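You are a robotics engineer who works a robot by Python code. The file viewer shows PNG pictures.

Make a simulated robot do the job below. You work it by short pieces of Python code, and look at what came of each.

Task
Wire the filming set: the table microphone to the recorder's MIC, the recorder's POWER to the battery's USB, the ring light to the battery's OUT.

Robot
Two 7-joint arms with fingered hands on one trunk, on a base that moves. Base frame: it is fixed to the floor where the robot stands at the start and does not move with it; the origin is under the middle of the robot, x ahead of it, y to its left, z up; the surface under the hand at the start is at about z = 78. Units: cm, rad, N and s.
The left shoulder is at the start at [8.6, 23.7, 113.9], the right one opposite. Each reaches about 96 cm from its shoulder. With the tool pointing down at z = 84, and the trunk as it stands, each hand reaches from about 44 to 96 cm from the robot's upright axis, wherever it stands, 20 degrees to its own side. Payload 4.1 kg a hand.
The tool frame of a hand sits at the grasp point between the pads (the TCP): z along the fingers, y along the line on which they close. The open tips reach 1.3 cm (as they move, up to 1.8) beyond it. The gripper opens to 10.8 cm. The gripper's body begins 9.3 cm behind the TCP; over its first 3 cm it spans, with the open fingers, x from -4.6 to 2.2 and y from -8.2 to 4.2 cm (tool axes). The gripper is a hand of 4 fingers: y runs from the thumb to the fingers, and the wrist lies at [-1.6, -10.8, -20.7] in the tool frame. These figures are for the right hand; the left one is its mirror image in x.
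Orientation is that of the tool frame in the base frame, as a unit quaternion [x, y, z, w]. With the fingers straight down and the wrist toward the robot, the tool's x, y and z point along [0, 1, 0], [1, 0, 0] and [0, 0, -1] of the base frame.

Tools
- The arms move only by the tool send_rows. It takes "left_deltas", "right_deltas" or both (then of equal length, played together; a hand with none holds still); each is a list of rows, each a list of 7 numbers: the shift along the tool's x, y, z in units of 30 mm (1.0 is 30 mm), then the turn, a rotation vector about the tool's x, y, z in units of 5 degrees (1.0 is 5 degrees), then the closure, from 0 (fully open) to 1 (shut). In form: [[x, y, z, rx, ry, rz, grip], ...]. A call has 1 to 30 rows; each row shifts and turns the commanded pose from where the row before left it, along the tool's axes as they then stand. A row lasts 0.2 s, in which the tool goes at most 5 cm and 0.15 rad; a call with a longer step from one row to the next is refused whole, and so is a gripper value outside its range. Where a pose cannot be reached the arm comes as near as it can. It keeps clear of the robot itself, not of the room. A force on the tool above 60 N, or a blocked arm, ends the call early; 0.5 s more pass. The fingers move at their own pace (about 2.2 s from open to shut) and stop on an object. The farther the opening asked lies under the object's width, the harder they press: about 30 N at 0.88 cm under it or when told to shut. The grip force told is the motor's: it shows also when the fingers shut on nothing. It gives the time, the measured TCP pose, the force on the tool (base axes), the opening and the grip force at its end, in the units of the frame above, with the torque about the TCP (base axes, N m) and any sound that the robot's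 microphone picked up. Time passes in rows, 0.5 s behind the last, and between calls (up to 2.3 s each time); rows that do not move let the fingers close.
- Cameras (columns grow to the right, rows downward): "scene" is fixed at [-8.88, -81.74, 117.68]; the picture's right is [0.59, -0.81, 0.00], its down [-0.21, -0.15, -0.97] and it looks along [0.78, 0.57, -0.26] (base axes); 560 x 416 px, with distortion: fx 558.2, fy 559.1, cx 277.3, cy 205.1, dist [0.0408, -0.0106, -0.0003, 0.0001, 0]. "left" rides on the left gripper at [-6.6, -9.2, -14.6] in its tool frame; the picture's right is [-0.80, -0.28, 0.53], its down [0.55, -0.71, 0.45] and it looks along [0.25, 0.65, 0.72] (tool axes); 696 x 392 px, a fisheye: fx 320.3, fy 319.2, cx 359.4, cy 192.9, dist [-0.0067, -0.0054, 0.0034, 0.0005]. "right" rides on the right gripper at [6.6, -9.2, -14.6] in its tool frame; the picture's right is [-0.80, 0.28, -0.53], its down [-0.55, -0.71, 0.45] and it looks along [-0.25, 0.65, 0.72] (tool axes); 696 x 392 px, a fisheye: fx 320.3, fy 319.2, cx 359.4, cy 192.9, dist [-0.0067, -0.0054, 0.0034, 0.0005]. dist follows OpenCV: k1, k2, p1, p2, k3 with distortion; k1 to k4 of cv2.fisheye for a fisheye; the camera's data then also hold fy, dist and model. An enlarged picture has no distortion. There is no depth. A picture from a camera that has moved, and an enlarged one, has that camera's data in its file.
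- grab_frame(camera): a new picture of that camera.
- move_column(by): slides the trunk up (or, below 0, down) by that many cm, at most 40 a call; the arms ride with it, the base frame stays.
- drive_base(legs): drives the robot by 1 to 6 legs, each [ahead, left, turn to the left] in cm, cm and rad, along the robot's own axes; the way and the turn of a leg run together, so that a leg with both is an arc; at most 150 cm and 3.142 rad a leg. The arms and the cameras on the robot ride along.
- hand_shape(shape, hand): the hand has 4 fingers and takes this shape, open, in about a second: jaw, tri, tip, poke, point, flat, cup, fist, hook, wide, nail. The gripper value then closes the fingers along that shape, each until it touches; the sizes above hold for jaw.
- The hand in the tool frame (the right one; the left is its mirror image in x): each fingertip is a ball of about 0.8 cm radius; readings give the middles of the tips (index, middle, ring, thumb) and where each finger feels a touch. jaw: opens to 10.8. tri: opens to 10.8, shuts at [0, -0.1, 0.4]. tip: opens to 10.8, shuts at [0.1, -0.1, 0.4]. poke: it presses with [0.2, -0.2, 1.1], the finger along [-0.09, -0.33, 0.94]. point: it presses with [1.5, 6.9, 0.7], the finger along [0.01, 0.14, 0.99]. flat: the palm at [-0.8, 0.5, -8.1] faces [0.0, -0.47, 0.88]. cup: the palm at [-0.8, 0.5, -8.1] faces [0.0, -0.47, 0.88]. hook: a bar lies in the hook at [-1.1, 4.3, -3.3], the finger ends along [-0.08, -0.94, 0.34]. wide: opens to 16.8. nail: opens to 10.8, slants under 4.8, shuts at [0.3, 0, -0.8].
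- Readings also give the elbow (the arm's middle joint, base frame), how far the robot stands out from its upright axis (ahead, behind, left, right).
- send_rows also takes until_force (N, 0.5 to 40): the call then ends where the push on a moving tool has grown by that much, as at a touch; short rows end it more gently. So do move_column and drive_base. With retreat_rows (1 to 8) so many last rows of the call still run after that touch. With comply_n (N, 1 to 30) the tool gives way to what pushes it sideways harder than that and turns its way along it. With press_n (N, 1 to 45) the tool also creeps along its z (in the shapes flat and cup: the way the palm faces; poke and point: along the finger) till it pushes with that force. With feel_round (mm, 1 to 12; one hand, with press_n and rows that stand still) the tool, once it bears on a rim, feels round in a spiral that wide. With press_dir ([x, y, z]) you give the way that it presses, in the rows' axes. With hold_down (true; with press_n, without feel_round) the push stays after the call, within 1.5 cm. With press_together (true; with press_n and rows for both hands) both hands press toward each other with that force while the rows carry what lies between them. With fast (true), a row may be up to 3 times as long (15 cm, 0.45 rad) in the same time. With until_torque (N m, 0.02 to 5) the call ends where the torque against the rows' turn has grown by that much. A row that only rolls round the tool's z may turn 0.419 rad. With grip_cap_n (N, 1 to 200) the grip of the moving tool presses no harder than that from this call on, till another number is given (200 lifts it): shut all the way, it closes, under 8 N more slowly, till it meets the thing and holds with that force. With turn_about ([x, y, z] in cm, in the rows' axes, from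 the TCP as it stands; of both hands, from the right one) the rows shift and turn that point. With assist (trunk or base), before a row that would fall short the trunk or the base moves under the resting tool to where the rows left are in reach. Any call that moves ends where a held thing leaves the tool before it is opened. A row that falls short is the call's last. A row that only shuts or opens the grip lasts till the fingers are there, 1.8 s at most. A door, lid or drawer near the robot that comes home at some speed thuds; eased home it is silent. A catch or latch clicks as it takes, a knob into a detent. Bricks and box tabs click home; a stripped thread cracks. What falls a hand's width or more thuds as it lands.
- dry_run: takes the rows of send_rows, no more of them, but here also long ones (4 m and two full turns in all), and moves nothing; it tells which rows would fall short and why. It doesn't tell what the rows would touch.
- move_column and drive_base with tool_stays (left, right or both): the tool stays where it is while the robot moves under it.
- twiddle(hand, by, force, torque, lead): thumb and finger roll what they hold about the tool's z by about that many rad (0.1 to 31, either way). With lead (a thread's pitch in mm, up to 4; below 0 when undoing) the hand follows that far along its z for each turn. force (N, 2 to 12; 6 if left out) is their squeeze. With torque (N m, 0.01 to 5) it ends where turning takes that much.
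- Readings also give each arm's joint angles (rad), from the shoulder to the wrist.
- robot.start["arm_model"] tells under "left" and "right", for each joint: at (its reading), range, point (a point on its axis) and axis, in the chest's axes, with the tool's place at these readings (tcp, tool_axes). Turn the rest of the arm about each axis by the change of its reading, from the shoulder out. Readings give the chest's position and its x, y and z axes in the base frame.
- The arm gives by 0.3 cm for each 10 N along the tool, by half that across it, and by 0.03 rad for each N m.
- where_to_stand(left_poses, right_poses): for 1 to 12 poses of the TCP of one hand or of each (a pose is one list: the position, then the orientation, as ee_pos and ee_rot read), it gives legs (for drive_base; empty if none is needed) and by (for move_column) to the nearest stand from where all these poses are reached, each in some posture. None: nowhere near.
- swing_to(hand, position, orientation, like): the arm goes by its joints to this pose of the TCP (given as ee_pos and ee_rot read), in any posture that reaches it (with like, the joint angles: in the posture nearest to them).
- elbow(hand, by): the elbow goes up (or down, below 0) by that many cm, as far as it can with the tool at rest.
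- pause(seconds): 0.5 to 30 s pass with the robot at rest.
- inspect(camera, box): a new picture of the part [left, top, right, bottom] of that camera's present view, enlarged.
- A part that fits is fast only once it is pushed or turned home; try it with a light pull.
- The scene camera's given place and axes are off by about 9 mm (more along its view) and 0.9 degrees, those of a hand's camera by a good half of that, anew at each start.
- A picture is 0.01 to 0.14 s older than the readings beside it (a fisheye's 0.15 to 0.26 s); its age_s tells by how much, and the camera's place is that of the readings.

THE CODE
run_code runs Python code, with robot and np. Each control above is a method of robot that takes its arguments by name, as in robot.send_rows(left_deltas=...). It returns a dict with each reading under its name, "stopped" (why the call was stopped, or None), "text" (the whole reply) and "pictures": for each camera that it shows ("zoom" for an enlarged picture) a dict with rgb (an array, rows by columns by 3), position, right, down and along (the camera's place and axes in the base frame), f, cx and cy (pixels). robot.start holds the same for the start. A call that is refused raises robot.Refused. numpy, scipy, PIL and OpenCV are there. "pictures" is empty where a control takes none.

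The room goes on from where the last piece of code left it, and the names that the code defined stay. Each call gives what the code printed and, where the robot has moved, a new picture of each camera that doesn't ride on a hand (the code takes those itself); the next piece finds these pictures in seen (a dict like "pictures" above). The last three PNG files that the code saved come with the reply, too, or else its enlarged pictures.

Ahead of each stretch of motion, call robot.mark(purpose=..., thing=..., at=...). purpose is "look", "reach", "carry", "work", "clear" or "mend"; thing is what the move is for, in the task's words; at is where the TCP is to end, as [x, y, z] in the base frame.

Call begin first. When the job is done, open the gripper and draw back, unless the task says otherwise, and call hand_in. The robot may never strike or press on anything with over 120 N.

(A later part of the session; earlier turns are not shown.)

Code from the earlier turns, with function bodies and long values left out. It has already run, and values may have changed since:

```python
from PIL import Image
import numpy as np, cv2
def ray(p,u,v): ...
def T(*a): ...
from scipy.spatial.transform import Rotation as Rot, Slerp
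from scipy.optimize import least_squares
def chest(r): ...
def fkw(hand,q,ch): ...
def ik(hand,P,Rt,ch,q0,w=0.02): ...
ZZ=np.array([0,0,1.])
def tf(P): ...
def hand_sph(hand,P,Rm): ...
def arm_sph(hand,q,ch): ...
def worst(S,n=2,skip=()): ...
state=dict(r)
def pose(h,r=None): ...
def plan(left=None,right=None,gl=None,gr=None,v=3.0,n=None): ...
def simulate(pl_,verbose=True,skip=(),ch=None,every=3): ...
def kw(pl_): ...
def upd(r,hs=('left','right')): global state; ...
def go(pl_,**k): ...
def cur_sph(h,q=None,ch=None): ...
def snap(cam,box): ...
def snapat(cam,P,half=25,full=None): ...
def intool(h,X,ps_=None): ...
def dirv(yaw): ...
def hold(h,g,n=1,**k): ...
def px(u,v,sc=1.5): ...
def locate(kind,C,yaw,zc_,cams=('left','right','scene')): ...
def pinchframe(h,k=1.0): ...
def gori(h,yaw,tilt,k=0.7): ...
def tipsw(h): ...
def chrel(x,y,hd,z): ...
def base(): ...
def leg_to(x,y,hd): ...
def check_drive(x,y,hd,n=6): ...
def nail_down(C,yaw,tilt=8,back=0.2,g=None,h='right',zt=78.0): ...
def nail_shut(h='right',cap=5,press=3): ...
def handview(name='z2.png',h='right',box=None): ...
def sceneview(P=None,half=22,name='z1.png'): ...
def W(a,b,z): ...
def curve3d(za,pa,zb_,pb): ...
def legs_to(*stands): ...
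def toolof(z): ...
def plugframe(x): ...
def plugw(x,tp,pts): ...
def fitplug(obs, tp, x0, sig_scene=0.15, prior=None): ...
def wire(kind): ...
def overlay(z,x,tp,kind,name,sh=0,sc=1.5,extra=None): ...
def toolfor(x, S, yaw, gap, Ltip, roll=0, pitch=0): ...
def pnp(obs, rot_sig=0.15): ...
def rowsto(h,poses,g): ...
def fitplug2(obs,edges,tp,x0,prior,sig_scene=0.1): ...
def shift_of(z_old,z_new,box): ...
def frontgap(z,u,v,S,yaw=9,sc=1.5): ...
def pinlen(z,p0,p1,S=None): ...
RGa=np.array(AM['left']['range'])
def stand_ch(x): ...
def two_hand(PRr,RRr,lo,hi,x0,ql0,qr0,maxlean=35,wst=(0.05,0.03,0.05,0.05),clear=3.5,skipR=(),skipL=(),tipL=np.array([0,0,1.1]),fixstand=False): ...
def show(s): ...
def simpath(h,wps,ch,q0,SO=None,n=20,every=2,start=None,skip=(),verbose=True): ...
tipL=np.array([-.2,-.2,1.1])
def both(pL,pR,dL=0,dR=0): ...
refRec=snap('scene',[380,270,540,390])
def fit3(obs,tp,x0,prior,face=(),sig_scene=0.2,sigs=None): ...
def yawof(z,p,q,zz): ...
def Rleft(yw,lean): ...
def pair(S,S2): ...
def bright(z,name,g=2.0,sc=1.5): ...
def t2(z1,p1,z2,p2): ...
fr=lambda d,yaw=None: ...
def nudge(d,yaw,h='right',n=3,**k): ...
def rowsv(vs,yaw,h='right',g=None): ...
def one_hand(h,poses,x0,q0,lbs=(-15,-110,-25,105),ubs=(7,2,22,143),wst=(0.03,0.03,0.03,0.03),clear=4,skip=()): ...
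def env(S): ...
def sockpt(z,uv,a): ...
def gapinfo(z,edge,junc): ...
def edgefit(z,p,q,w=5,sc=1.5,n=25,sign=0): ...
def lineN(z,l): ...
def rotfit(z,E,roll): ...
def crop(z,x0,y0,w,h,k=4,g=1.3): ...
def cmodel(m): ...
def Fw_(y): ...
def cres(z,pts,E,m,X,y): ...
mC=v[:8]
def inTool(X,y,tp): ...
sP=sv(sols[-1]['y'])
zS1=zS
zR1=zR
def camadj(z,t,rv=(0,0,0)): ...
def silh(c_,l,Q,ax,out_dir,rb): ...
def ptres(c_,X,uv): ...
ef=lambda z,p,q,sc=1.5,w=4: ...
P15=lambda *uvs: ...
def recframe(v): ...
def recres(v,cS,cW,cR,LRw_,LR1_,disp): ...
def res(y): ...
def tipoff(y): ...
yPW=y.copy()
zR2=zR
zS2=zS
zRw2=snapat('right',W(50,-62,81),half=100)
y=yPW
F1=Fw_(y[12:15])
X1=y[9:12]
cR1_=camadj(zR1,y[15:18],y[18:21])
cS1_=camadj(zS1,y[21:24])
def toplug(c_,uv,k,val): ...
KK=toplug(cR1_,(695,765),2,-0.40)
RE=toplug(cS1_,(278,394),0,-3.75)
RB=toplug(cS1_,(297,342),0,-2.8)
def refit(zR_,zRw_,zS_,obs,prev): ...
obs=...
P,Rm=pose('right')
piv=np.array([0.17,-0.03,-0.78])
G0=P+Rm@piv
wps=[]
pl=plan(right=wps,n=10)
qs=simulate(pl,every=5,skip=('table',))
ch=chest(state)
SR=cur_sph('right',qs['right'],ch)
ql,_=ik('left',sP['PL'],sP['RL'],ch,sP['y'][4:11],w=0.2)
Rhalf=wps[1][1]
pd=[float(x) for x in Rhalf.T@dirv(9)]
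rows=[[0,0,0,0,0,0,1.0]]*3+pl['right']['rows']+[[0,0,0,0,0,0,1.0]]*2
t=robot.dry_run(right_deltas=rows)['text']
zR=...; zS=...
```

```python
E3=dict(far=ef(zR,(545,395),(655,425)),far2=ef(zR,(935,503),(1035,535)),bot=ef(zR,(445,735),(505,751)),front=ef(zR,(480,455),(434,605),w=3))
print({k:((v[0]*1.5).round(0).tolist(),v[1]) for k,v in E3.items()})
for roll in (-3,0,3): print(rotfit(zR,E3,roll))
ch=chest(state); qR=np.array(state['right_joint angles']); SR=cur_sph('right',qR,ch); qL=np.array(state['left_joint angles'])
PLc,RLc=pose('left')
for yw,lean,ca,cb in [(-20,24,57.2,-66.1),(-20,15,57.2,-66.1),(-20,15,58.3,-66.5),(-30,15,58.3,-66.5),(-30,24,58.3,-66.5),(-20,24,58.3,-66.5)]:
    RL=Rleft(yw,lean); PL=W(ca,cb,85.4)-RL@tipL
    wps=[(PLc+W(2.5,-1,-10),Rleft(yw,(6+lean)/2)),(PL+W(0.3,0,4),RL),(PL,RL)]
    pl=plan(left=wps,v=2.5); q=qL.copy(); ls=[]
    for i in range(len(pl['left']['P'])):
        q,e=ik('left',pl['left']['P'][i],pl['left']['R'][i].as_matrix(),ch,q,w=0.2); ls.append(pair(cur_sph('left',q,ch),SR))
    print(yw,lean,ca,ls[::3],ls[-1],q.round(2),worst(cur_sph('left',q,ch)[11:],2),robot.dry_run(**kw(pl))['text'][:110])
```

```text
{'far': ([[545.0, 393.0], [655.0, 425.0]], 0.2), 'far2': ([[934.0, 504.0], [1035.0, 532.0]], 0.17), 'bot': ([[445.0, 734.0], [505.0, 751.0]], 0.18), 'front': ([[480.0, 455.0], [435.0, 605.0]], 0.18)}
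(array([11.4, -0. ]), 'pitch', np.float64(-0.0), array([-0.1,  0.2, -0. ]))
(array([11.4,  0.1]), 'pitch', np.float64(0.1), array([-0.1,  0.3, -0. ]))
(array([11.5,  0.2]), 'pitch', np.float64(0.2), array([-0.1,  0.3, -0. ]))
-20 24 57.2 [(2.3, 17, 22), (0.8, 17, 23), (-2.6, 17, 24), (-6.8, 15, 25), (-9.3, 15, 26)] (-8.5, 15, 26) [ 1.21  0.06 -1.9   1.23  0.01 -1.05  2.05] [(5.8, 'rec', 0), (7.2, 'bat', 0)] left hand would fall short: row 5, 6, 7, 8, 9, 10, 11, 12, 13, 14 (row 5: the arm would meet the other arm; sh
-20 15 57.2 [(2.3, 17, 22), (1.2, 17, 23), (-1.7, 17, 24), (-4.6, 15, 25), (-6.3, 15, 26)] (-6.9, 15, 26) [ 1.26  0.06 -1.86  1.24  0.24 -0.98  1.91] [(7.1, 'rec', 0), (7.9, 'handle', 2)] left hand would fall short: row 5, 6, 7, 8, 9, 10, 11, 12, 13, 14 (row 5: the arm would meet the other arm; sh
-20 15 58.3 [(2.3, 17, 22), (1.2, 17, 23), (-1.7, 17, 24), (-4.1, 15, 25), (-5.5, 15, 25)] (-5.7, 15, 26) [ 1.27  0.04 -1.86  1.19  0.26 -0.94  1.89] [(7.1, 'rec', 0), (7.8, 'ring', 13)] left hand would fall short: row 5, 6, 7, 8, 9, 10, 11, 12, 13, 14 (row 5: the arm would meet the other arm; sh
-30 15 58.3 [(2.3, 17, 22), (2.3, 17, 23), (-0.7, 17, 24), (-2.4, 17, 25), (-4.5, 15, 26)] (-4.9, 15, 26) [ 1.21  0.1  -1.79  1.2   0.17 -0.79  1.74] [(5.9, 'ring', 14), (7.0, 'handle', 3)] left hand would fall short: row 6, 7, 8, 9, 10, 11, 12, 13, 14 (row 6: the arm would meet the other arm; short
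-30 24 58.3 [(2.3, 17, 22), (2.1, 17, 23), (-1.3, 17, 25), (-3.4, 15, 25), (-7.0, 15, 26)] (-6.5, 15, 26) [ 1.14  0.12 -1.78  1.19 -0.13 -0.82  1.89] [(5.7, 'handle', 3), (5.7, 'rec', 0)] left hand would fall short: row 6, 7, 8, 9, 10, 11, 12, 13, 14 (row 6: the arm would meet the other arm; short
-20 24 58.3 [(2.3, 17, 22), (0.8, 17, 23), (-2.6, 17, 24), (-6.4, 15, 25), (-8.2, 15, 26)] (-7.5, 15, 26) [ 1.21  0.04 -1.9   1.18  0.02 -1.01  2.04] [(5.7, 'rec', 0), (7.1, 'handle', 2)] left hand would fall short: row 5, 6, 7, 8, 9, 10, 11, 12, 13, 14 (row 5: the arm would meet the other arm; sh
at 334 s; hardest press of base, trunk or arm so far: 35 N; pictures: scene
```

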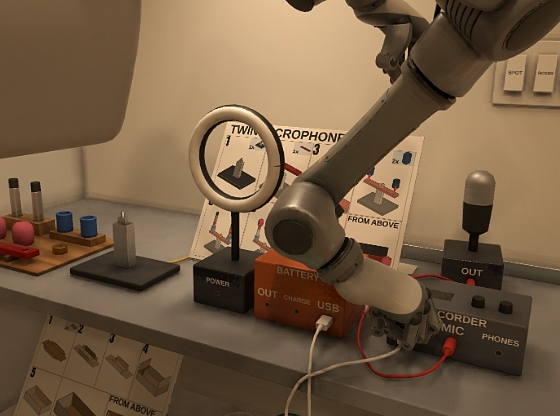

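```python
print(tf(sP['RL'].T).round(2))
def tryL(wps,v=2.5,SRx=None,dry=True):
    pl=plan(left=wps,v=v); q=np.array(state['left_joint angles']); ls=[]; ws=[]
    for i in range(len(pl['left']['P'])):
        q,e=ik('left',pl['left']['P'][i],pl['left']['R'][i].as_matrix(),ch,q,w=0.2); S_=cur_sph('left',q,ch); ls.append(pair(S_,SR if SRx is None else SRx)); ws.append(worst(S_[11:],1)[0])
    print([l[0] for l in ls[::2]],ls[-1],q.round(2),min(ws),round(e,2),robot.dry_run(**kw(pl))['text'][:130] if dry else ''); return pl
for yw,lean,ca,cb in [(-20,-24,57.2,-66.1),(-20,-30,57.2,-66.1),(-20,-24,58.3,-66.5),(-30,-24,58.3,-66.5),(-10,-24,58.3,-66.5),(-20,-30,58.3,-66.5)]:
    RL=Rleft(yw,lean); PL=W(ca,cb,85.4)-RL@tipL
    print(yw,lean,ca,end=' '); pl=tryL([(PLc+W(2,-1,-8),Rleft(yw,lean*0.6)),(PL+W(0.5,0,5),RL),(PL,RL)])
```

```text
[[ 0.28  0.94 -0.18]
 [ 0.87 -0.33 -0.36]
 [-0.4  -0.06 -0.91]]
-20 -24 57.2 [2.3, 2.6, 3.9, 5.3, 5.9, 5.9, 1.8, -0.2] (-0.6, 25, 25) [ 1.41 -0.32 -1.71  0.37  1.57 -0.98  0.72] (8.1, 'rec', 1) 0.57 left hand would fall short: row 11, 12, 13, 14, 15 (row 11: the arm would meet the other arm; short by 1.6 cm and 0.0 rad; the las
-20 -30 57.2 [2.3, 2.7, 4.1, 5.9, 7.1, 4.3, 2.1, 0.4] (0.1, 25, 25) [ 1.4  -0.31 -1.65  0.37  1.57 -1.03  0.69] (8.1, 'rec', 1) 2.09 left hand would fall short: row 10, 11, 12, 14 (row 10: the arm is stretched; short by 0.8 cm and 0.017 rad; the last pose is in r
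-20 -24 58.3 [2.3, 2.6, 3.8, 5.4, 6.4, 5.6, 1.7, 0.1] (-0.3, 25, 25) [ 1.41 -0.32 -1.72  0.37  1.57 -0.96  0.73] (8.3, 'rec', 1) 1.29 left hand would fall short: row 11, 12, 13, 14, 15 (row 11: the arm is stretched; short by 1.2 cm and 0.0 rad; the last pose is in
-30 -24 58.3 [2.3, 2.9, 4.2, 5.3, 5.6, 6.0, 1.9, 0.2] (-0.1, 25, 25) [ 1.4  -0.32 -1.68  0.37  1.57 -0.94  0.53] (8.4, 'rec', 1) 1.46 left hand would fall short: row 11, 12, 13, 14, 15 (row 11: the arm is stretched; short by 1.2 cm and 0.0 rad; the last pose is in
-10 -24 58.3 [2.3, 2.3, 3.3, 5.5, 7.1, 5.9, 1.6, -0.1] (-0.4, 25, 25) [ 1.41 -0.32 -1.75  0.37  1.57 -0.98  0.92] (8.3, 'rec', 1) 1.14 left hand would fall short: row 11, 12, 13, 14, 15 (row 11: the arm is stretched; short by 1.1 cm and 0.0 rad; the last pose is in
-20 -30 58.3 [2.3, 2.7, 4.0, 6.0, 7.6, 4.5, 2.4, 0.7] (0.4, 25, 25) [ 1.41 -0.31 -1.66  0.37  1.57 -1.01  0.69] (8.4, 'rec', 1) 2.81 left hand would fall short: row 10, 11, 12, 13, 14 (row 10: the arm is stretched; short by 2.0 cm and 0.017 rad; no clear posture
at 334 s; hardest press of base, trunk or arm so far: 35 N; pictures: scene
```

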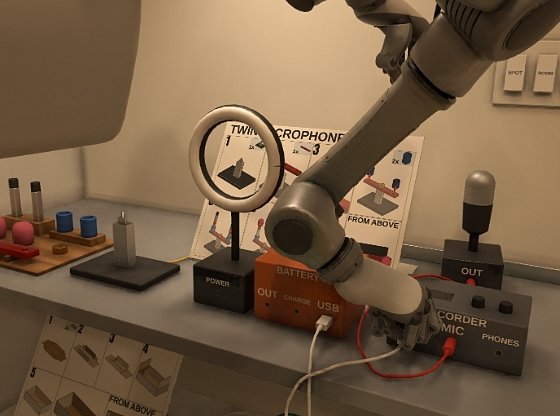

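```python
def left_only(SRx,lo,hi,q0,clear=6,maxlean=30,minel=0.7):
    def res(q):
        p_,R_,_,_=fkw('left',q,ch); S_=np.r_[hand_sph('left',p_,R_),arm_sph('left',q,ch)]; t=tf(p_+R_@tipL)
        d=np.linalg.norm(SRx[:,None,:3]-S_[None,:,:3],axis=2)-SRx[:,None,3]-S_[None,:,3]; eL=np.min([v for k,v in env(S_[11:]).items()],axis=0)
        return np.r_[5*(t-np.clip(t,lo,hi)),0.5*max(0,np.degrees(np.arccos(-R_[2,2]))-maxlean),np.maximum(0,clear-d.min(0)),np.maximum(0,4-eL),10*max(0,minel-q[3]),10*np.maximum(0,0.3-np.minimum(q-RGa[:,0],RGa[:,1]-q)),0.2*(q-q0)]
    r=least_squares(res,q0,x_scale=0.3); p_,R_,_,_=fkw('left',r.x,ch); S_=cur_sph('left',r.x,ch)
    print('q',r.x.round(2),'tip',tf(p_+R_@tipL).round(1),'z',tf(R_[:,2]).round(2),'y',tf(R_[:,1]).round(2),pair(S_,SRx),worst(S_[11:],2)); return p_,R_,r.x
cands=[]
for lo,hi in [((56.5,-67,85.3),(58,-65.8,85.3)),((51,-64,85.3),(57,-62.5,85.3))]:
    for ml in (22,30):
        PL,RL,ql=left_only(SR,np.array(lo),np.array(hi),sP['y'][4:11],maxlean=ml); cands.append((PL,RL,ql))
        Rmid=Slerp([0,1],Rot.from_matrix([RLc,RL]))(0.6).as_matrix()
        pl=tryL([(PLc+W(2,0,-8),Rmid),(PL+W(0.5,0,5),RL),(PL,RL)])
```

```text
q [ 1.41 -0.05 -1.77  0.8   1.62 -0.68  0.79] tip [ 58.  -65.8  85.3] z [-0.37 -0.07 -0.93] y [ 0.83 -0.48 -0.29] (6.0, 26, 17) [(5.0, 'ring', 14), (7.6, 'rec', 1)]
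[2.3, 3.7, 6.2, 6.6, 6.2, 6.6, 6.6, 5.5] (5.5, 26, 17) [ 1.33 -0.04 -1.59  0.8   1.43 -0.77  0.78] (4.3, 'ring', 14) 0.0 left hand would fall short: row 13 (row 13: the arm would meet the other arm; short by 1.1 cm and 0.0 rad; the last pose is in rea
q [ 1.4  -0.07 -1.73  0.74  1.65 -0.76  0.99] tip [ 58.  -65.8  85.3] z [-0.45 -0.18 -0.88] y [ 0.88 -0.27 -0.39] (6.0, 26, 17) [(4.7, 'ring', 14), (7.2, 'rec', 1)]
[2.3, 3.4, 5.9, 7.9, 8.4, 8.8, 7.8, 6.0] (5.6, 25, 26) [ 1.32 -0.06 -1.54  0.74  1.44 -0.85  0.98] (4.1, 'ring', 14) 0.0 every row is in reach
left fingertips at the last pose, as now bent (base frame): [[68.3, -55.9, 85.7], [70.1, -53.3, 90.4], [70.2
q [ 1.41  0.01 -1.73  0.91  1.49 -0.8   0.86] tip [ 57.  -63.   85.3] z [-0.37  0.04 -0.93] y [ 0.81 -0.47 -0.35] (6.0, 26, 25) [(4.7, 'ring', 14), (7.7, 'rec', 1)]
[2.3, 3.4, 5.7, 6.2, 5.8, 5.8, 6.1, 6.0] (6.0, 26, 25) [ 1.36  0.01 -1.63  0.91  1.39 -0.86  0.84] (4.2, 'ring', 14) 0.0 left hand would fall short: row 12, 13, 14 (row 12: the arm would meet the other arm; short by 0.9 cm and 0.0 rad; the last pose i
q [ 1.39 -0.05 -1.69  0.8   1.56 -0.86  0.96] tip [ 57.  -64.   85.3] z [-0.45 -0.06 -0.89] y [ 0.86 -0.3  -0.42] (6.0, 25, 25) [(5.2, 'ring', 14), (7.3, 'rec', 1)]
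[2.3, 3.3, 5.8, 7.3, 7.7, 7.8, 6.7, 5.8] (5.8, 25, 26) [ 1.34 -0.05 -1.58  0.79  1.44 -0.92  0.96] (4.7, 'ring', 14) 0.0 left hand would fall short: row 13, 14 (row 13: the arm would meet the other arm; short by 0.6 cm and 0.0 rad; the last pose is in
at 334 s; hardest press of base, trunk or arm so far: 35 N; pictures: scene
```

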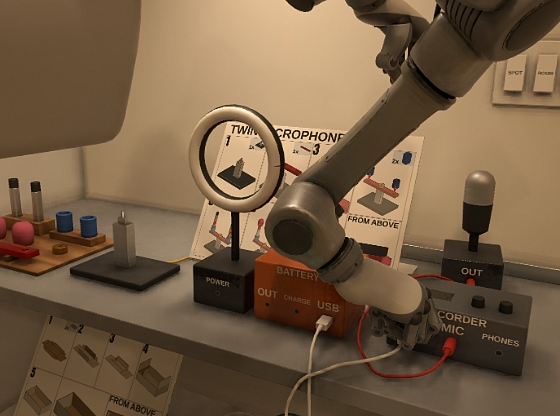

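```python
PL,RL,ql=cands[1]; Rmid=Slerp([0,1],Rot.from_matrix([RLc,RL]))(0.6).as_matrix()
P,Rm=pose('right'); G0=P+Rm@piv
for dt in (0,3,6):
  for off in [(0,0),(0.7,-0.7)]:
    o=W(*off,0)
    pL=plan(left=[(PLc+W(2,0,-8),Rmid),(PL+o+W(0.5,0,5),RL),(PL+o+W(0,0,-0.9),RL)],v=2.5)
    R2_=Rm@Rot.from_euler('y',dt,degrees=True).as_matrix(); pR=plan(right=[(G0+W(1.3,0,0)-R2_@piv,R2_)],n=6)
    pb=both(pL,pR,dR=len(pL['left']['rows'])); print(dt,off,robot.dry_run(**kw(pb))['text'][:200].split('\nleft fingertips')[0])
```

```text
0 (0, 0) left hand would fall short: row 14 (row 14: the arm would meet the other arm; short by 0.5 cm and 0.0 rad; the last pose is in reach with the trunk moved by -5.0 cm; with assist the robot looks for a 
0 (0.7, -0.7) left hand would fall short: row 14, 15 (row 14: the arm would meet the other arm; short by 0.5 cm and 0.0 rad; the last pose is in reach with the trunk moved by -5.0 cm; with assist the robot looks fo
3 (0, 0) left hand would fall short: row 14 (row 14: the arm would meet the other arm; short by 0.5 cm and 0.0 rad; the last pose is in reach with the trunk moved by -5.0 cm; with assist the robot looks for a 
3 (0.7, -0.7) left hand would fall short: row 14, 15 (row 14: the arm would meet the other arm; short by 0.5 cm and 0.0 rad; the last pose is in reach with the trunk moved by -5.0 cm; with assist the robot looks fo
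6 (0, 0) left hand would fall short: row 14 (row 14: the arm would meet the other arm; short by 0.5 cm and 0.0 rad; the last pose is in reach with the trunk moved by -5.0 cm; with assist the robot looks for a 
6 (0.7, -0.7) left hand would fall short: row 14, 15 (row 14: the arm would meet the other arm; short by 0.5 cm and 0.0 rad; the last pose is in reach with the trunk moved by -5.0 cm; with assist the robot looks fo
at 334 s; hardest press of base, trunk or arm so far: 35 N; pictures: scene
```

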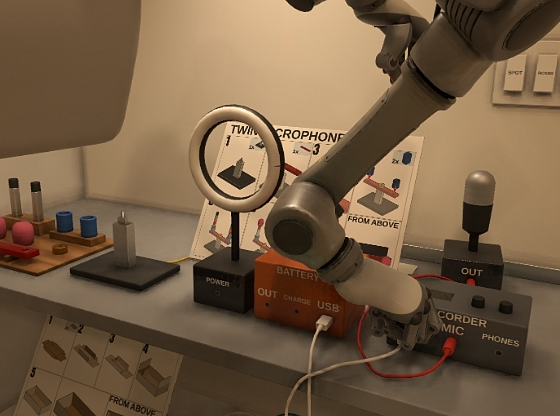

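```python
import re
def short(t): return 'OK' if t.startswith('every row') else ' | '.join(re.findall(r'(\w+ hand) would fall short: row ([\d, ]+) \(row \d+: ([^;]+); short by ([\d.]+)',t).__repr__().split('), ('))
for dt in (0,5):
  R2_=Rm@Rot.from_euler('y',dt,degrees=True).as_matrix()
  for nm,dr,o in [('base',(0,0,0),(0,0)),('leanB+5',(-5,0,0),(0,0)),('leanB+10',(-10,0,0),(0,0)),('leanA+4',(0,4,0),(0,0)),('yaw+15',(0,0,15),(0,0)),('yaw-15',(0,0,-15),(0,0)),('a+1',(0,0,0),(1,-0.6)),('b+3',(0,0,0),(-1,2.5))]:
    Rv=Rot.from_rotvec(np.radians(W(*dr))).as_matrix()@RL; tipw=PL+RL@tipL+W(*o,0); Pv=tipw-Rv@tipL
    pL=plan(left=[(PLc+W(2,0,-8),Rmid),(Pv+W(0.5,0,5),Rv),(Pv+W(0,0,-1.2),Rv)],v=2.5); nL=len(pL['left']['rows'])
    r1=plan(right=[(G0+W(0.01,0,0)-R2_@piv,R2_)],n=4)['right']['rows']; fw=[[*map(float,R2_.T@dirv(9)*0.3/3),0,0,0,1.0]]*4
    rr=r1+[[0,0,0,0,0,0,1.0]]*(nL-4)+fw; ll=pL['left']['rows']+[[0]*7]*4
    print(dt,nm,tf(Rv[:,2]).round(2),nL,short(robot.dry_run(left_deltas=ll,right_deltas=rr)['text']))
```

```text
0 base [-0.45 -0.18 -0.88] 15 [('left hand', '14', 'the arm would meet the other arm', '0.7')]
0 leanB+5 [-0.45 -0.26 -0.86] 15 OK
0 leanB+10 [-0.45 -0.33 -0.83] 15 OK
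0 leanA+4 [-0.51 -0.18 -0.84] 15 [('left hand', '14', 'the arm is stretched', '0.8')]
0 yaw+15 [-0.38 -0.29 -0.88] 15 [('left hand', '11, 12, 13, 14, 15', 'the arm would meet the other arm', '0.5')]
0 yaw-15 [-0.48 -0.06 -0.88] 15 [('left hand', '12, 13, 14', 'the arm is stretched', '0.5')]
0 a+1 [-0.45 -0.18 -0.88] 15 [('left hand', '14, 15', 'the arm would meet the other arm', '0.8')]
0 b+3 [-0.45 -0.18 -0.88] 15 OK
5 base [-0.45 -0.18 -0.88] 15 OK
5 leanB+5 [-0.45 -0.26 -0.86] 15 OK
5 leanB+10 [-0.45 -0.33 -0.83] 15 OK
5 leanA+4 [-0.51 -0.18 -0.84] 15 [('left hand', '14', 'the arm is stretched', '0.8')]
5 yaw+15 [-0.38 -0.29 -0.88] 15 [('left hand', '13, 14, 15', 'the arm would meet the other arm', '1.7')]
5 yaw-15 [-0.48 -0.06 -0.88] 15 [('left hand', '12, 13, 14', 'the arm is stretched', '0.5')]
5 a+1 [-0.45 -0.18 -0.88] 15 [('left hand', '14', 'the arm is stretched', '0.5')]
5 b+3 [-0.45 -0.18 -0.88] 15 OK
at 334 s; hardest press of base, trunk or arm so far: 35 N; pictures: scene
```

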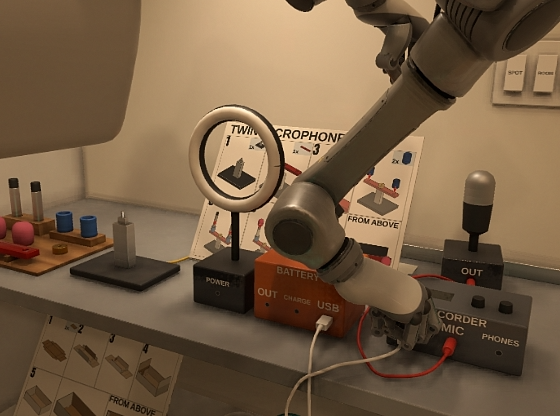

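```python
Rv=Rot.from_rotvec(np.radians(W(-3.5,0,0))).as_matrix()@RL; tipw=W(57.4,-65.4,85.35); Pv=tipw-Rv@tipL
pL=plan(left=[(PLc+W(2,0,-8),Rmid),(Pv+W(0.5,0,5),Rv),(Pv+W(0,0,-1.2),Rv)],v=2.5); nL=len(pL['left']['rows'])
t=short(robot.dry_run(left_deltas=pL['left']['rows']+[[0]*7]*4,right_deltas=[[0,0,0,0,0,0,1.0]]*nL+rowsv([(0.3,0,0)]*4,9))['text']); print(t)
pl=tryL([(PLc+W(2,0,-8),Rmid),(Pv+W(0.5,0,6),Rv),(Pv+W(0,0,1.5),Rv)],v=2.2); tryL([(PLc+W(2,0,-8),Rmid),(Pv+W(0.5,0,6),Rv),(Pv,Rv)],v=2.2)
print(tf(Pv))
```

```text
[('left hand', '14', 'the arm would meet the other arm', '1.0')]
[2.3, 3.3, 5.6, 7.8, 8.3, 8.3, 8.0, 6.7] (6.2, 15, 17) [ 1.32  0.05 -1.55  0.94  1.39 -0.8   1.09] (2.6, 'ring', 14) 0.0 every row is in reach
left fingertips at the last pose, as now bent (base frame): [[67.6, -55.5, 87.3], [69.4, -52.7, 91.8], [69.5
[2.3, 3.3, 5.5, 7.7, 8.3, 8.3, 8.1, 6.6, 5.2] (5.2, 15, 17) [ 1.3   0.02 -1.55  0.89  1.4  -0.79  1.06] (2.2, 'ring', 14) 0.0 every row is in reach
left fingertips at the last pose, as now bent (base frame): [[67.6, -55.6, 85.8], [69.4, -52.7, 90.3], [69.5
[ 58.1  -65.02  86.16]
at 334 s; hardest press of base, trunk or arm so far: 35 N; pictures: scene
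```

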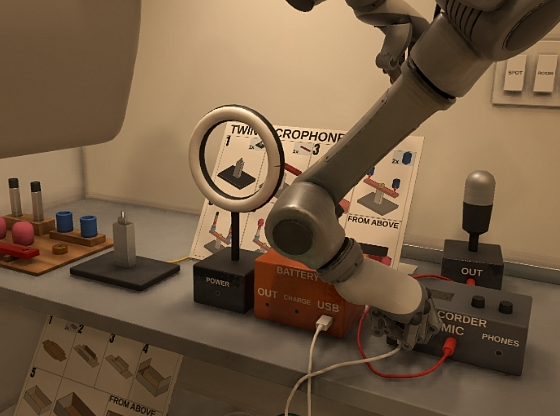

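```python
P,Rm=pose('right'); G0=P+Rm@piv
R2_=Rot.from_rotvec(ZZ*np.radians(-1.5)).as_matrix()@Rm@Rot.from_euler('y',5,degrees=True).as_matrix()
pl=plan(right=[(G0+W(0,0.06,-0.02)-R2_@piv,R2_)],n=4)
r=robot.send_rows(right_deltas=pl['right']['rows'],press_n=3.5,press_dir=[float(x) for x in (Rm+R2_).T@dirv(9)/2]); upd(r,('right',))
P2,R2_=pose('right'); print('pivot moved',tf(P2+R2_@piv-G0).round(2),'F',tf(np.array(state['right_contact_force'])).round(1))
ch=chest(state); SR=cur_sph('right',np.array(state['right_joint angles']),ch); PLc,RLc=pose('left')
pl=tryL([(PLc+W(2,0,-8),Rmid),(PL+W(0.5,0,6),RL),(PL+W(0,0,1.3),RL)],v=2.2)
t=short(robot.dry_run(**kw(pl))['text']); print(t)
if t=='OK':
    robot.mark(purpose='reach',thing="hold the recorder down with the left finger",at=[float(x) for x in PL])
    go(pl); print('right F',tf(np.array(state['right_contact_force'])).round(1))
    zS=snap('scene',[380,230,540,350]); bright(zS,'o3.png',1.5)
    zR=snapat('right',W(48.7,-64.4,80.8),half=36); bright(zR,'o1.png',1.6)
```

```text
t 335.6 stopped None base [-0.25, -43.24, 0.124] chest z 131.35 out [69.7, 28.9, 31.8, 35.9]
right pos [57.41, -55.87, 80.48] rot [0.966, 0.058, 0.25, 0.01] F [-4.5, 0.1, -0.3] T [-0.03, -0.06, 0.01] w 0.97 gf 9.4 
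   tips [0.25, 1.23, -0.79] [0.24, -1.23, -0.94] elb [49.12, -65.35, 123.7] q [1.344, 0.417, -2.07, 1.541, -2.213, 1.511, 0.339]
  >> right_touch: [[0.21, 0.83, -0.72], -, -, [0.12, -0.66, -0.66]]
  >> right joints allow a turn about the tool's z of: [4.712, -0.698]
  >> hardest press of base, trunk or arm so far: 35 N
  >> stops so far: 3
pivot moved [-0.02  0.01 -0.02] F [-4.4  0.8 -0.3]
[2.0, 3.0, 5.1, 7.4, 8.4, 9.0, 9.6, 7.9, 7.0] (7.0, 25, 25) [ 1.34 -0.03 -1.54  0.8   1.43 -0.86  1.02] (4.4, 'ring', 14) 0.0 every row is in reach
left fingertips at the last pose, as now bent (base frame): [[68.3, -55.9, 87.0], [70.1, -53.3, 91.7], [70.3
OK
t 339.9 stopped None base [-0.25, -43.24, 0.124] chest z 131.56 out [74.9, 28.9, 31.7, 36.0]
left pos [68.49, -55.54, 87.4] rot [0.713, 0.656, -0.243, -0.05] F [0.5, -0.5, 0.2] T [0.0, -0.02, -0.02] w 0.05 gf 0.0 
   tips [-0.22, 0.15, 0.46] [-0.63, -0.3, -4.45] elb [41.75, -26.58, 121.1] q [1.344, -0.026, -1.553, 0.815, 1.433, -0.853, 1.033]
  >> right_touch: [[0.23, 0.8, -0.67], -, -, [0.1, -0.57, -0.78]]
  >> left joints allow a turn about the tool's z of: [0.524, -0.175]
  >> hardest press of base, trunk or arm so far: 35 N
  >> stops so far: 3
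  err left [ 0.27 -0.06 -0.03] [ 0.   -0.01 -0.12]
right F [-3.3  0.3 -0.8]
at 340 s; hardest press of base, trunk or arm so far: 35 N; pictures: scene, o3.png, o1.png
```

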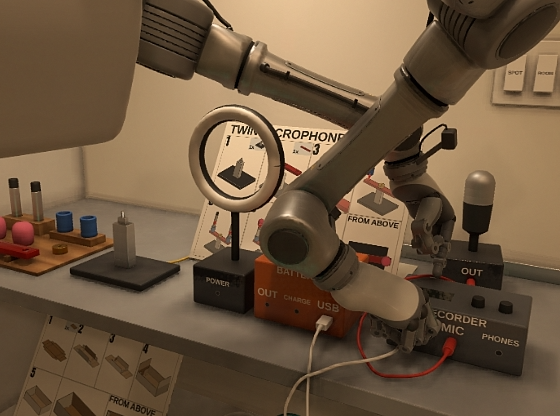

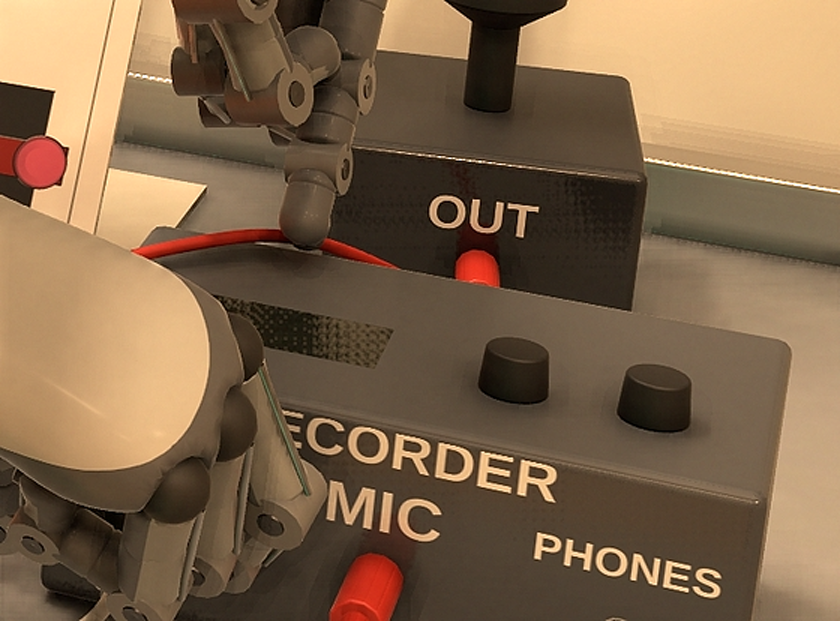

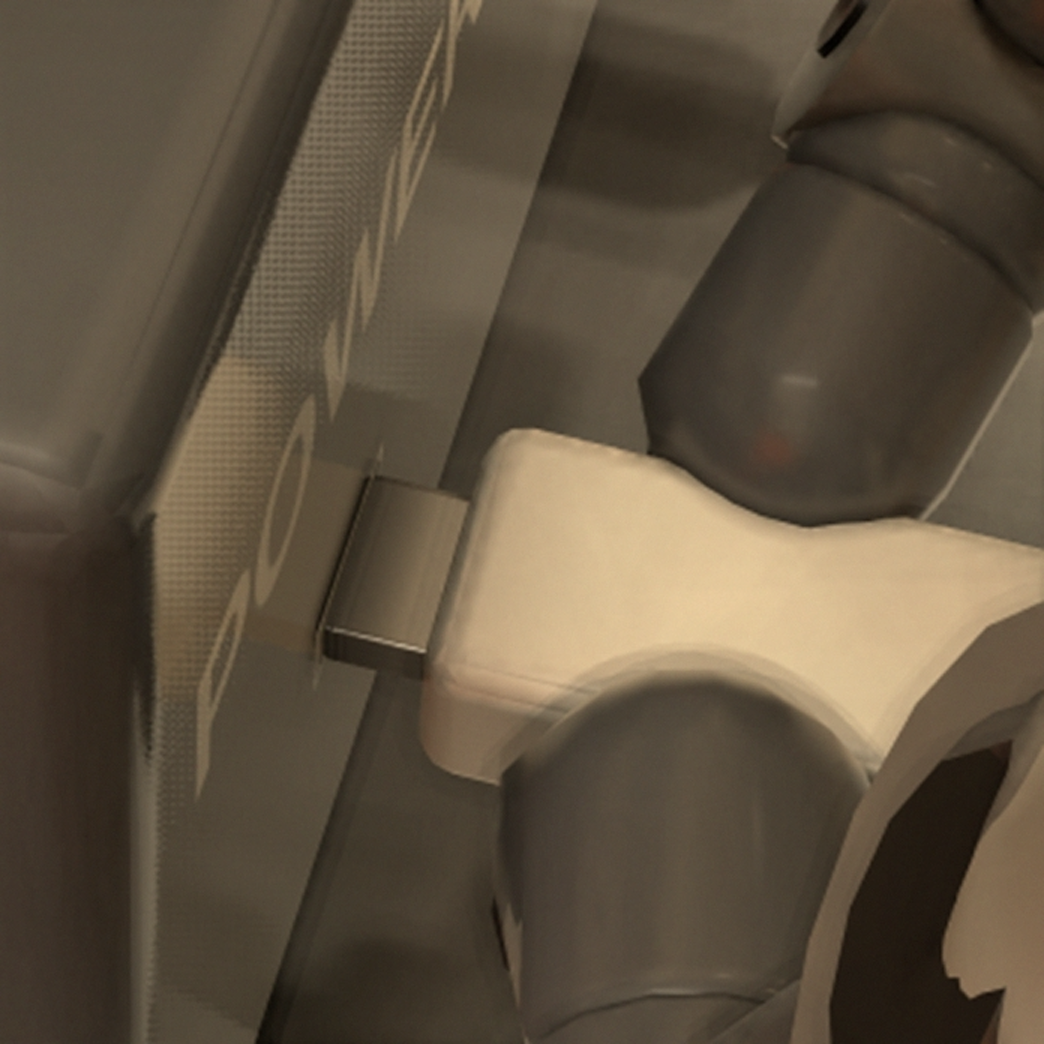

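```python
E3=dict(far=ef(zR,(535,429),(640,453)),far2=ef(zR,(925,521),(1035,547)),front=ef(zR,(470,500),(429,648),w=3),bot=ef(zR,(452,772),(492,782)))
print(rotfit(zR,E3,0))
robot.mark(purpose='work',thing="hold the recorder down with the left finger",at=[float(x) for x in PL+W(-0.6,0,0)])
r=robot.send_rows(left_deltas=rowsv([(-0.3,0,-0.3),(-0.3,0,-0.3),(-0.1,0,-0.25)]+[(0,0,-0.2)]*6,9,'left'),until_force=3); upd(r,('left',))
print(tf(tipsw('left')[0]).round(2))
if r['stopped'] and 'force' in r['stopped']:
    Pl_,Rl_=pose('left')
    r=robot.send_rows(left_deltas=[[0]*7]*5,press_n=14,press_dir=[float(x) for x in Rl_.T@-ZZ],hold_down=True); upd(r)
zR=snapat('right',W(48.7,-64.4,80.8),half=36); bright(zR,'o1.png',1.6)
zS=snap('scene',[380,230,540,350]); bright(zS,'o3.png',1.5)
```

```text
(array([10.2,  0.7]), 'pitch', np.float64(0.7), array([-0.1,  0.2, -0. ]))
t 341.8 stopped stopped in row 6 (left hand): the force on the tool changed by as much as was asked; the commanded pose now lies on the row's line, as far along as the tool got base [-0.24, -43.24, 0.124] chest z 131.54 out [74.2, 28.9, 31.7, 36.0]
left pos [67.78, -55.72, 86.58] rot [0.713, 0.656, -0.243, -0.05] F [1.2, -0.2, 1.4] T [-0.03, 0.04, 0.03] w 0.05 gf 0.1 
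   tips [-0.24, -0.03, 0.28] [-0.63, -0.3, -4.45] elb [41.96, -26.22, 122.37] q [1.379, -0.016, -1.67, 0.859, 1.51, -0.784, 1.084]
  >> left_touch: [[0.28, 0.07, 1.09], -, -, -]
  >> right_touch: [[0.27, 0.82, -0.76], -, -, [0.14, -0.59, -0.66]]
  >> left joints allow a turn about the tool's z of: [0.524, 0.0]
  >> hardest press of base, trunk or arm so far: 35 N
  >> stops so far: 3
  >> stopped in row 6 (left hand): the force on the tool changed by as much as was asked; the commanded pose now lies on the row's line, as far along as the tool got
[ 58.04 -65.91  86.41]
t 343.3 stopped None base [-0.24, -43.24, 0.124] chest z 131.42 out [74.4, 28.9, 31.8, 35.9]
left pos [67.92, -55.64, 86.32] rot [0.713, 0.656, -0.243, -0.048] F [2.9, -0.8, 12.6] T [-0.01, 0.01, 0.03] w 0.05 gf 0.2 
   tips [-0.26, -0.28, 0.12] [-0.63, -0.3, -4.45] elb [41.76, -26.89, 121.45] q [1.37, -0.03, -1.662, 0.824, 1.515, -0.784, 1.058]
right pos [57.41, -55.9, 80.53] rot [0.966, 0.057, 0.251, 0.009] F [-1.9, -0.6, 0.3] T [-0.01, -0.03, 0.0] w 0.98 gf 6.5 
   tips [0.21, 1.29, -0.69] [0.24, -1.23, -0.94] elb [49.12, -65.35, 123.7] q [1.344, 0.417, -2.07, 1.541, -2.213, 1.511, 0.34]
  >> left_mean force: [2.83, -0.61, 9.36]
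  >> left_touch: [[0.36, -0.19, 0.87], -, -, -]
  >> right_mean force: [-1.87, -0.15, -0.24]
  >> right_touch: [[0.31, 0.77, -0.8], -, -, [0.16, -0.55, -0.96]]
  >> left joints allow a turn about the tool's z of: [0.524, 0.0]
  >> hardest press of base, trunk or arm so far: 35 N
  >> stops so far: 3
at 343 s; hardest press of base, trunk or arm so far: 35 N; pictures: scene, o1.png, o3.png
```

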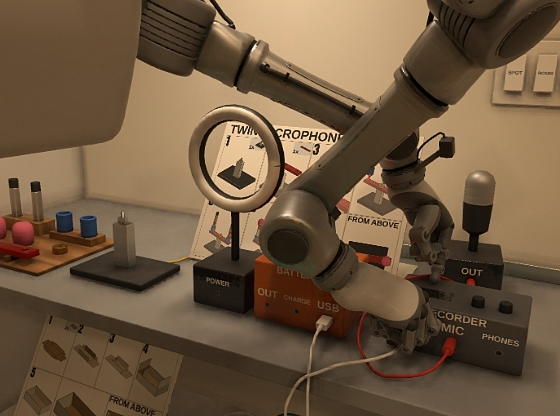

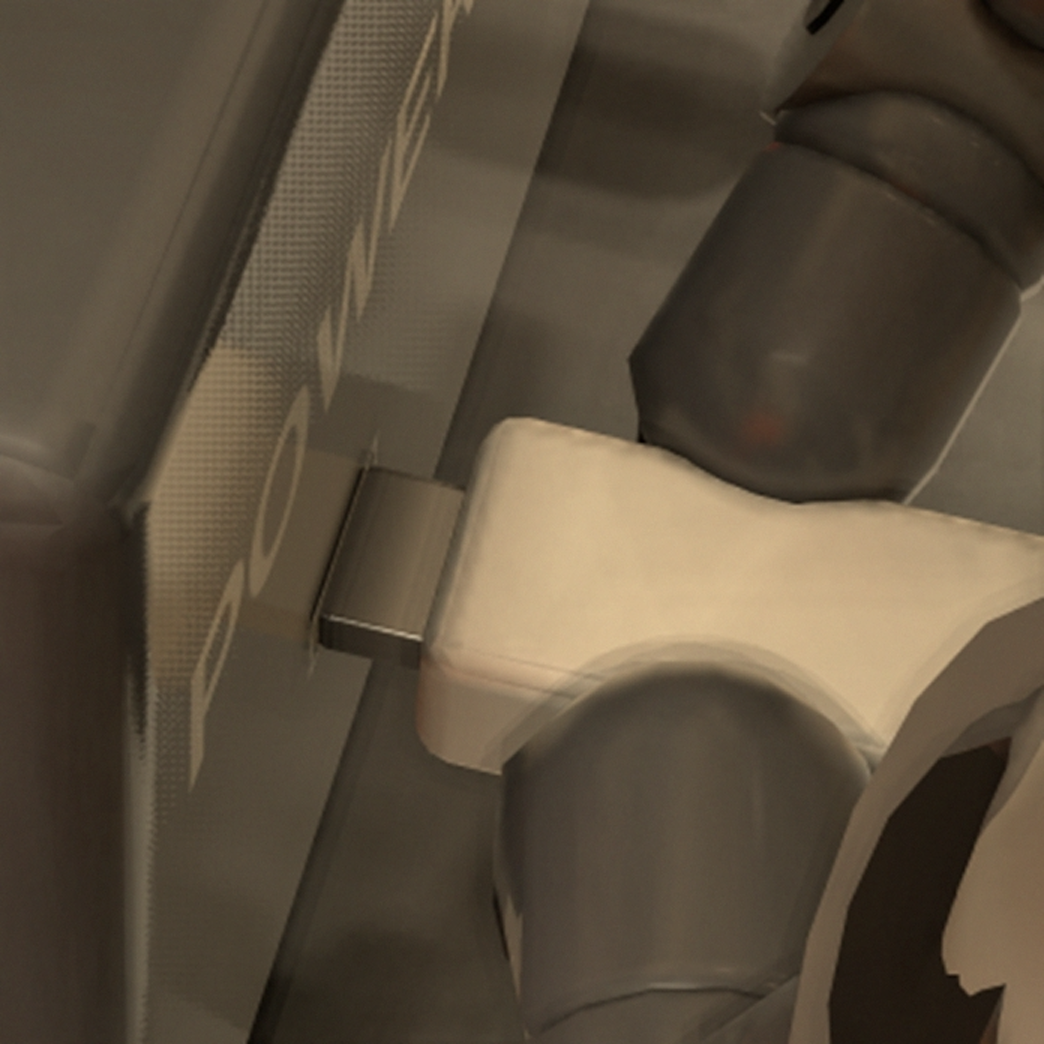

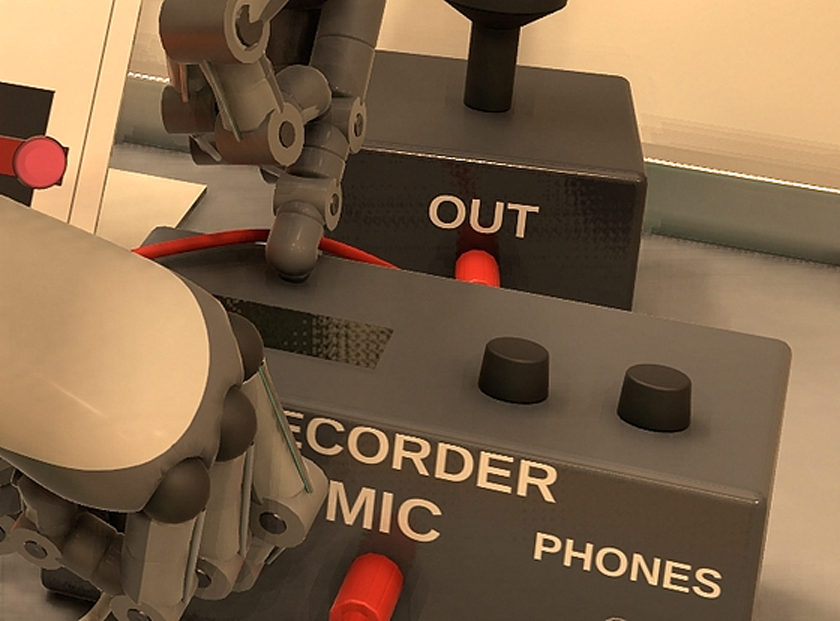

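```python
P,Rm=pose('right'); G0=P+Rm@piv
robot.mark(purpose='work',thing="push the USB-C plug into the recorder's POWER",at=[float(x) for x in P+W(0.6,0,0)])
r=robot.send_rows(right_deltas=[[0,0,0,0,0,0,1.0]]*7,press_n=7,press_dir=[float(x) for x in Rm.T@dirv(9)],grip_cap_n=30); upd(r)
P2,R2_=pose('right'); print('pivot moved',tf(P2+R2_@piv-G0).round(2),'F',tf(np.array(state['right_contact_force'])).round(1))
zR=snapat('right',W(48.7,-64.4,80.8),half=36); bright(zR,'o1.png',1.6)
```

```text
t 345.2 stopped None base [-0.25, -43.24, 0.124] chest z 131.31 out [74.3, 28.9, 31.8, 36.4]
left pos [67.78, -55.72, 86.43] rot [0.712, 0.656, -0.244, -0.049] F [0.3, -0.3, 15.9] T [0.0, 0.04, 0.03] w 0.05 gf 0.1 
   tips [-0.29, -0.2, 0.24] [-0.63, -0.3, -4.45] elb [41.76, -26.89, 121.45] q [1.372, -0.03, -1.658, 0.822, 1.518, -0.789, 1.054]
right pos [57.64, -55.86, 80.62] rot [0.966, 0.056, 0.251, 0.009] F [-8.8, -1.0, 0.1] T [-0.03, -0.07, -0.02] w 0.85 gf 30.0 
   tips [0.28, 1.2, -0.74] [0.25, -1.14, -0.85] elb [49.23, -65.74, 123.44] q [1.333, 0.428, -2.049, 1.539, -2.225, 1.522, 0.323]
  >> left_mean force: [0.34, 0.06, 14.83]
  >> left_touch: [[0.27, -0.03, 1.11], -, -, -]
  >> right_mean force: [-5.38, -0.56, -0.77]
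  >> right_touch: [[0.14, 0.78, -0.53], -, -, [-0.06, -0.46, -0.46]]
  >> right joints allow a turn about the tool's z of: [0.0, -1.222]
  >> hardest press of base, trunk or arm so far: 35 N
  >> stops so far: 3
pivot moved [0.23 0.   0.09] F [-8.8  0.4  0.1]
at 345 s; hardest press of base, trunk or arm so far: 35 N; pictures: scene, o1.png
```

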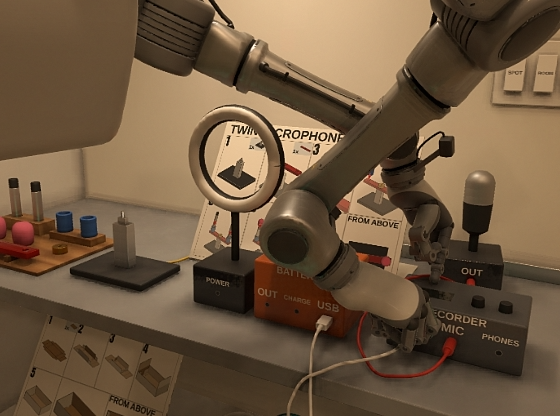

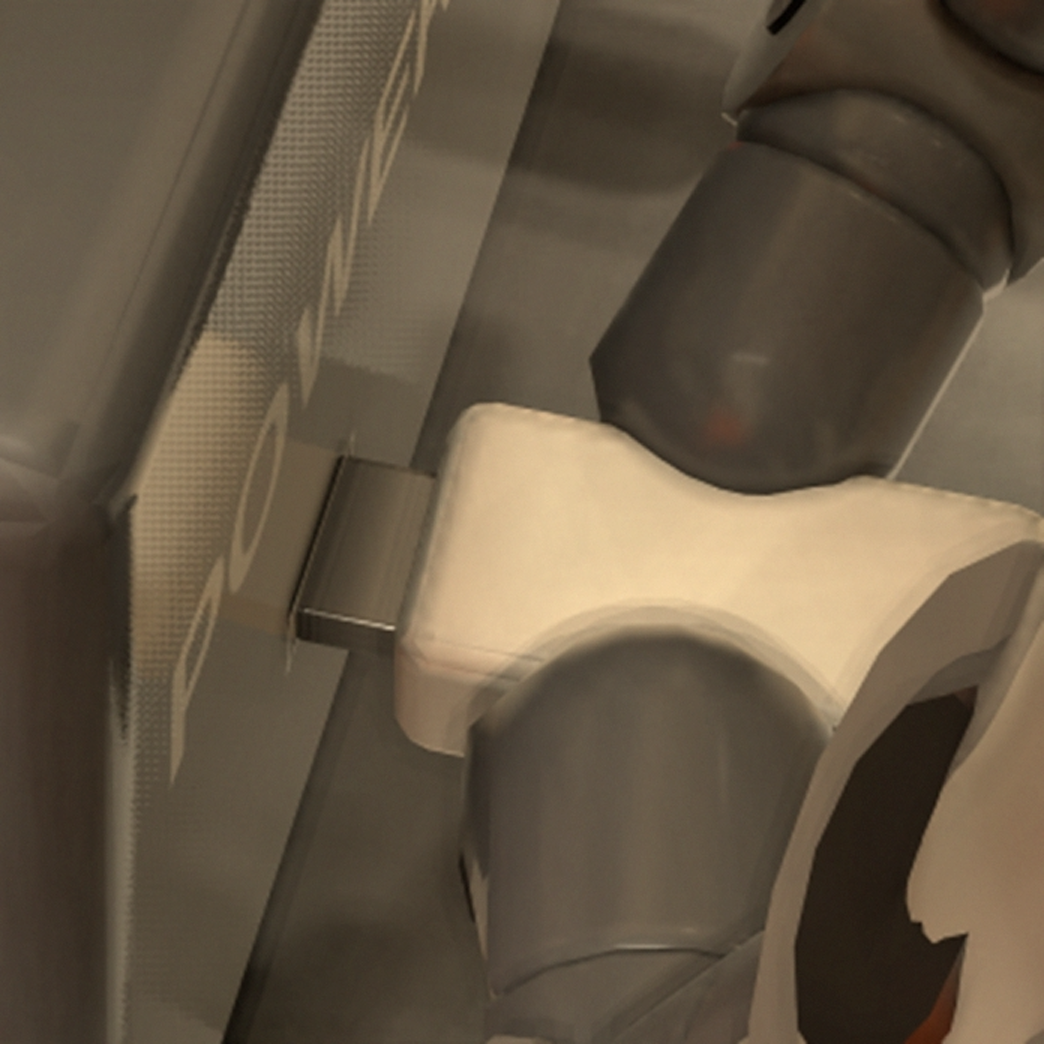

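```python
E3=dict(far=ef(zR,(505,402),(595,420)),far2=ef(zR,(880,477),(1000,503)),front=ef(zR,(438,478),(398,625),w=3),bot=ef(zR,(430,746),(458,753)))
print(rotfit(zR,E3,0))
P,Rm=pose('right'); G0=P+Rm@piv
r=robot.send_rows(right_deltas=rowsv([(0.09,0,-0.006)]*10,9),until_force=11); upd(r)
P2,R2_=pose('right'); print('pivot moved',tf(P2+R2_@piv-G0).round(2),'F',tf(np.array(state['right_contact_force'])).round(1))
zR=snapat('right',W(48.7,-64.4,80.8),half=36); bright(zR,'o1.png',1.6)
nr=snap('scene',[380,270,540,390]); print(shift_of(refRec,nr,(330,220,500,330)))
```

```text
(array([ 8.9, -4.9]), 'pitch', np.float64(-4.9), array([-0.,  0., -0.]))
t 347.7 stopped None base [-0.25, -43.24, 0.124] chest z 131.36 out [74.3, 28.9, 31.8, 38.7]
left pos [67.81, -55.71, 86.42] rot [0.713, 0.656, -0.241, -0.048] F [4.3, 0.2, 10.1] T [0.04, 0.04, -0.01] w 0.05 gf 0.0 
   tips [-0.25, -0.15, 0.23] [-0.63, -0.3, -4.45] elb [41.76, -26.89, 121.45] q [1.37, -0.03, -1.66, 0.824, 1.515, -0.785, 1.056]
right pos [58.28, -55.71, 80.56] rot [0.967, 0.056, 0.25, 0.009] F [-16.5, 0.1, -0.9] T [0.0, -0.08, -0.03] w 0.92 gf 29.6 
   tips [0.28, 1.2, -0.74] [0.27, -1.07, -0.98] elb [48.52, -67.82, 121.94] q [1.264, 0.468, -1.937, 1.525, -2.304, 1.585, 0.241]
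  >> left_touch: [[0.36, -0.09, 0.95], -, -, -]
  >> right_touch: [[0.08, 0.86, -0.51], -, -, [-0.11, -0.61, -0.6]]
  >> right joints allow a turn about the tool's z of: [0.0, -1.222]
  >> heard: snap
  >> hardest press of base, trunk or arm so far: 35 N
  >> stops so far: 3
pivot moved [ 0.66  0.05 -0.06] F [-16.3   2.7  -0.9]
(np.int64(-1), np.int64(0), 0.94)
at 348 s; hardest press of base, trunk or arm so far: 35 N; pictures: scene, o1.png
```

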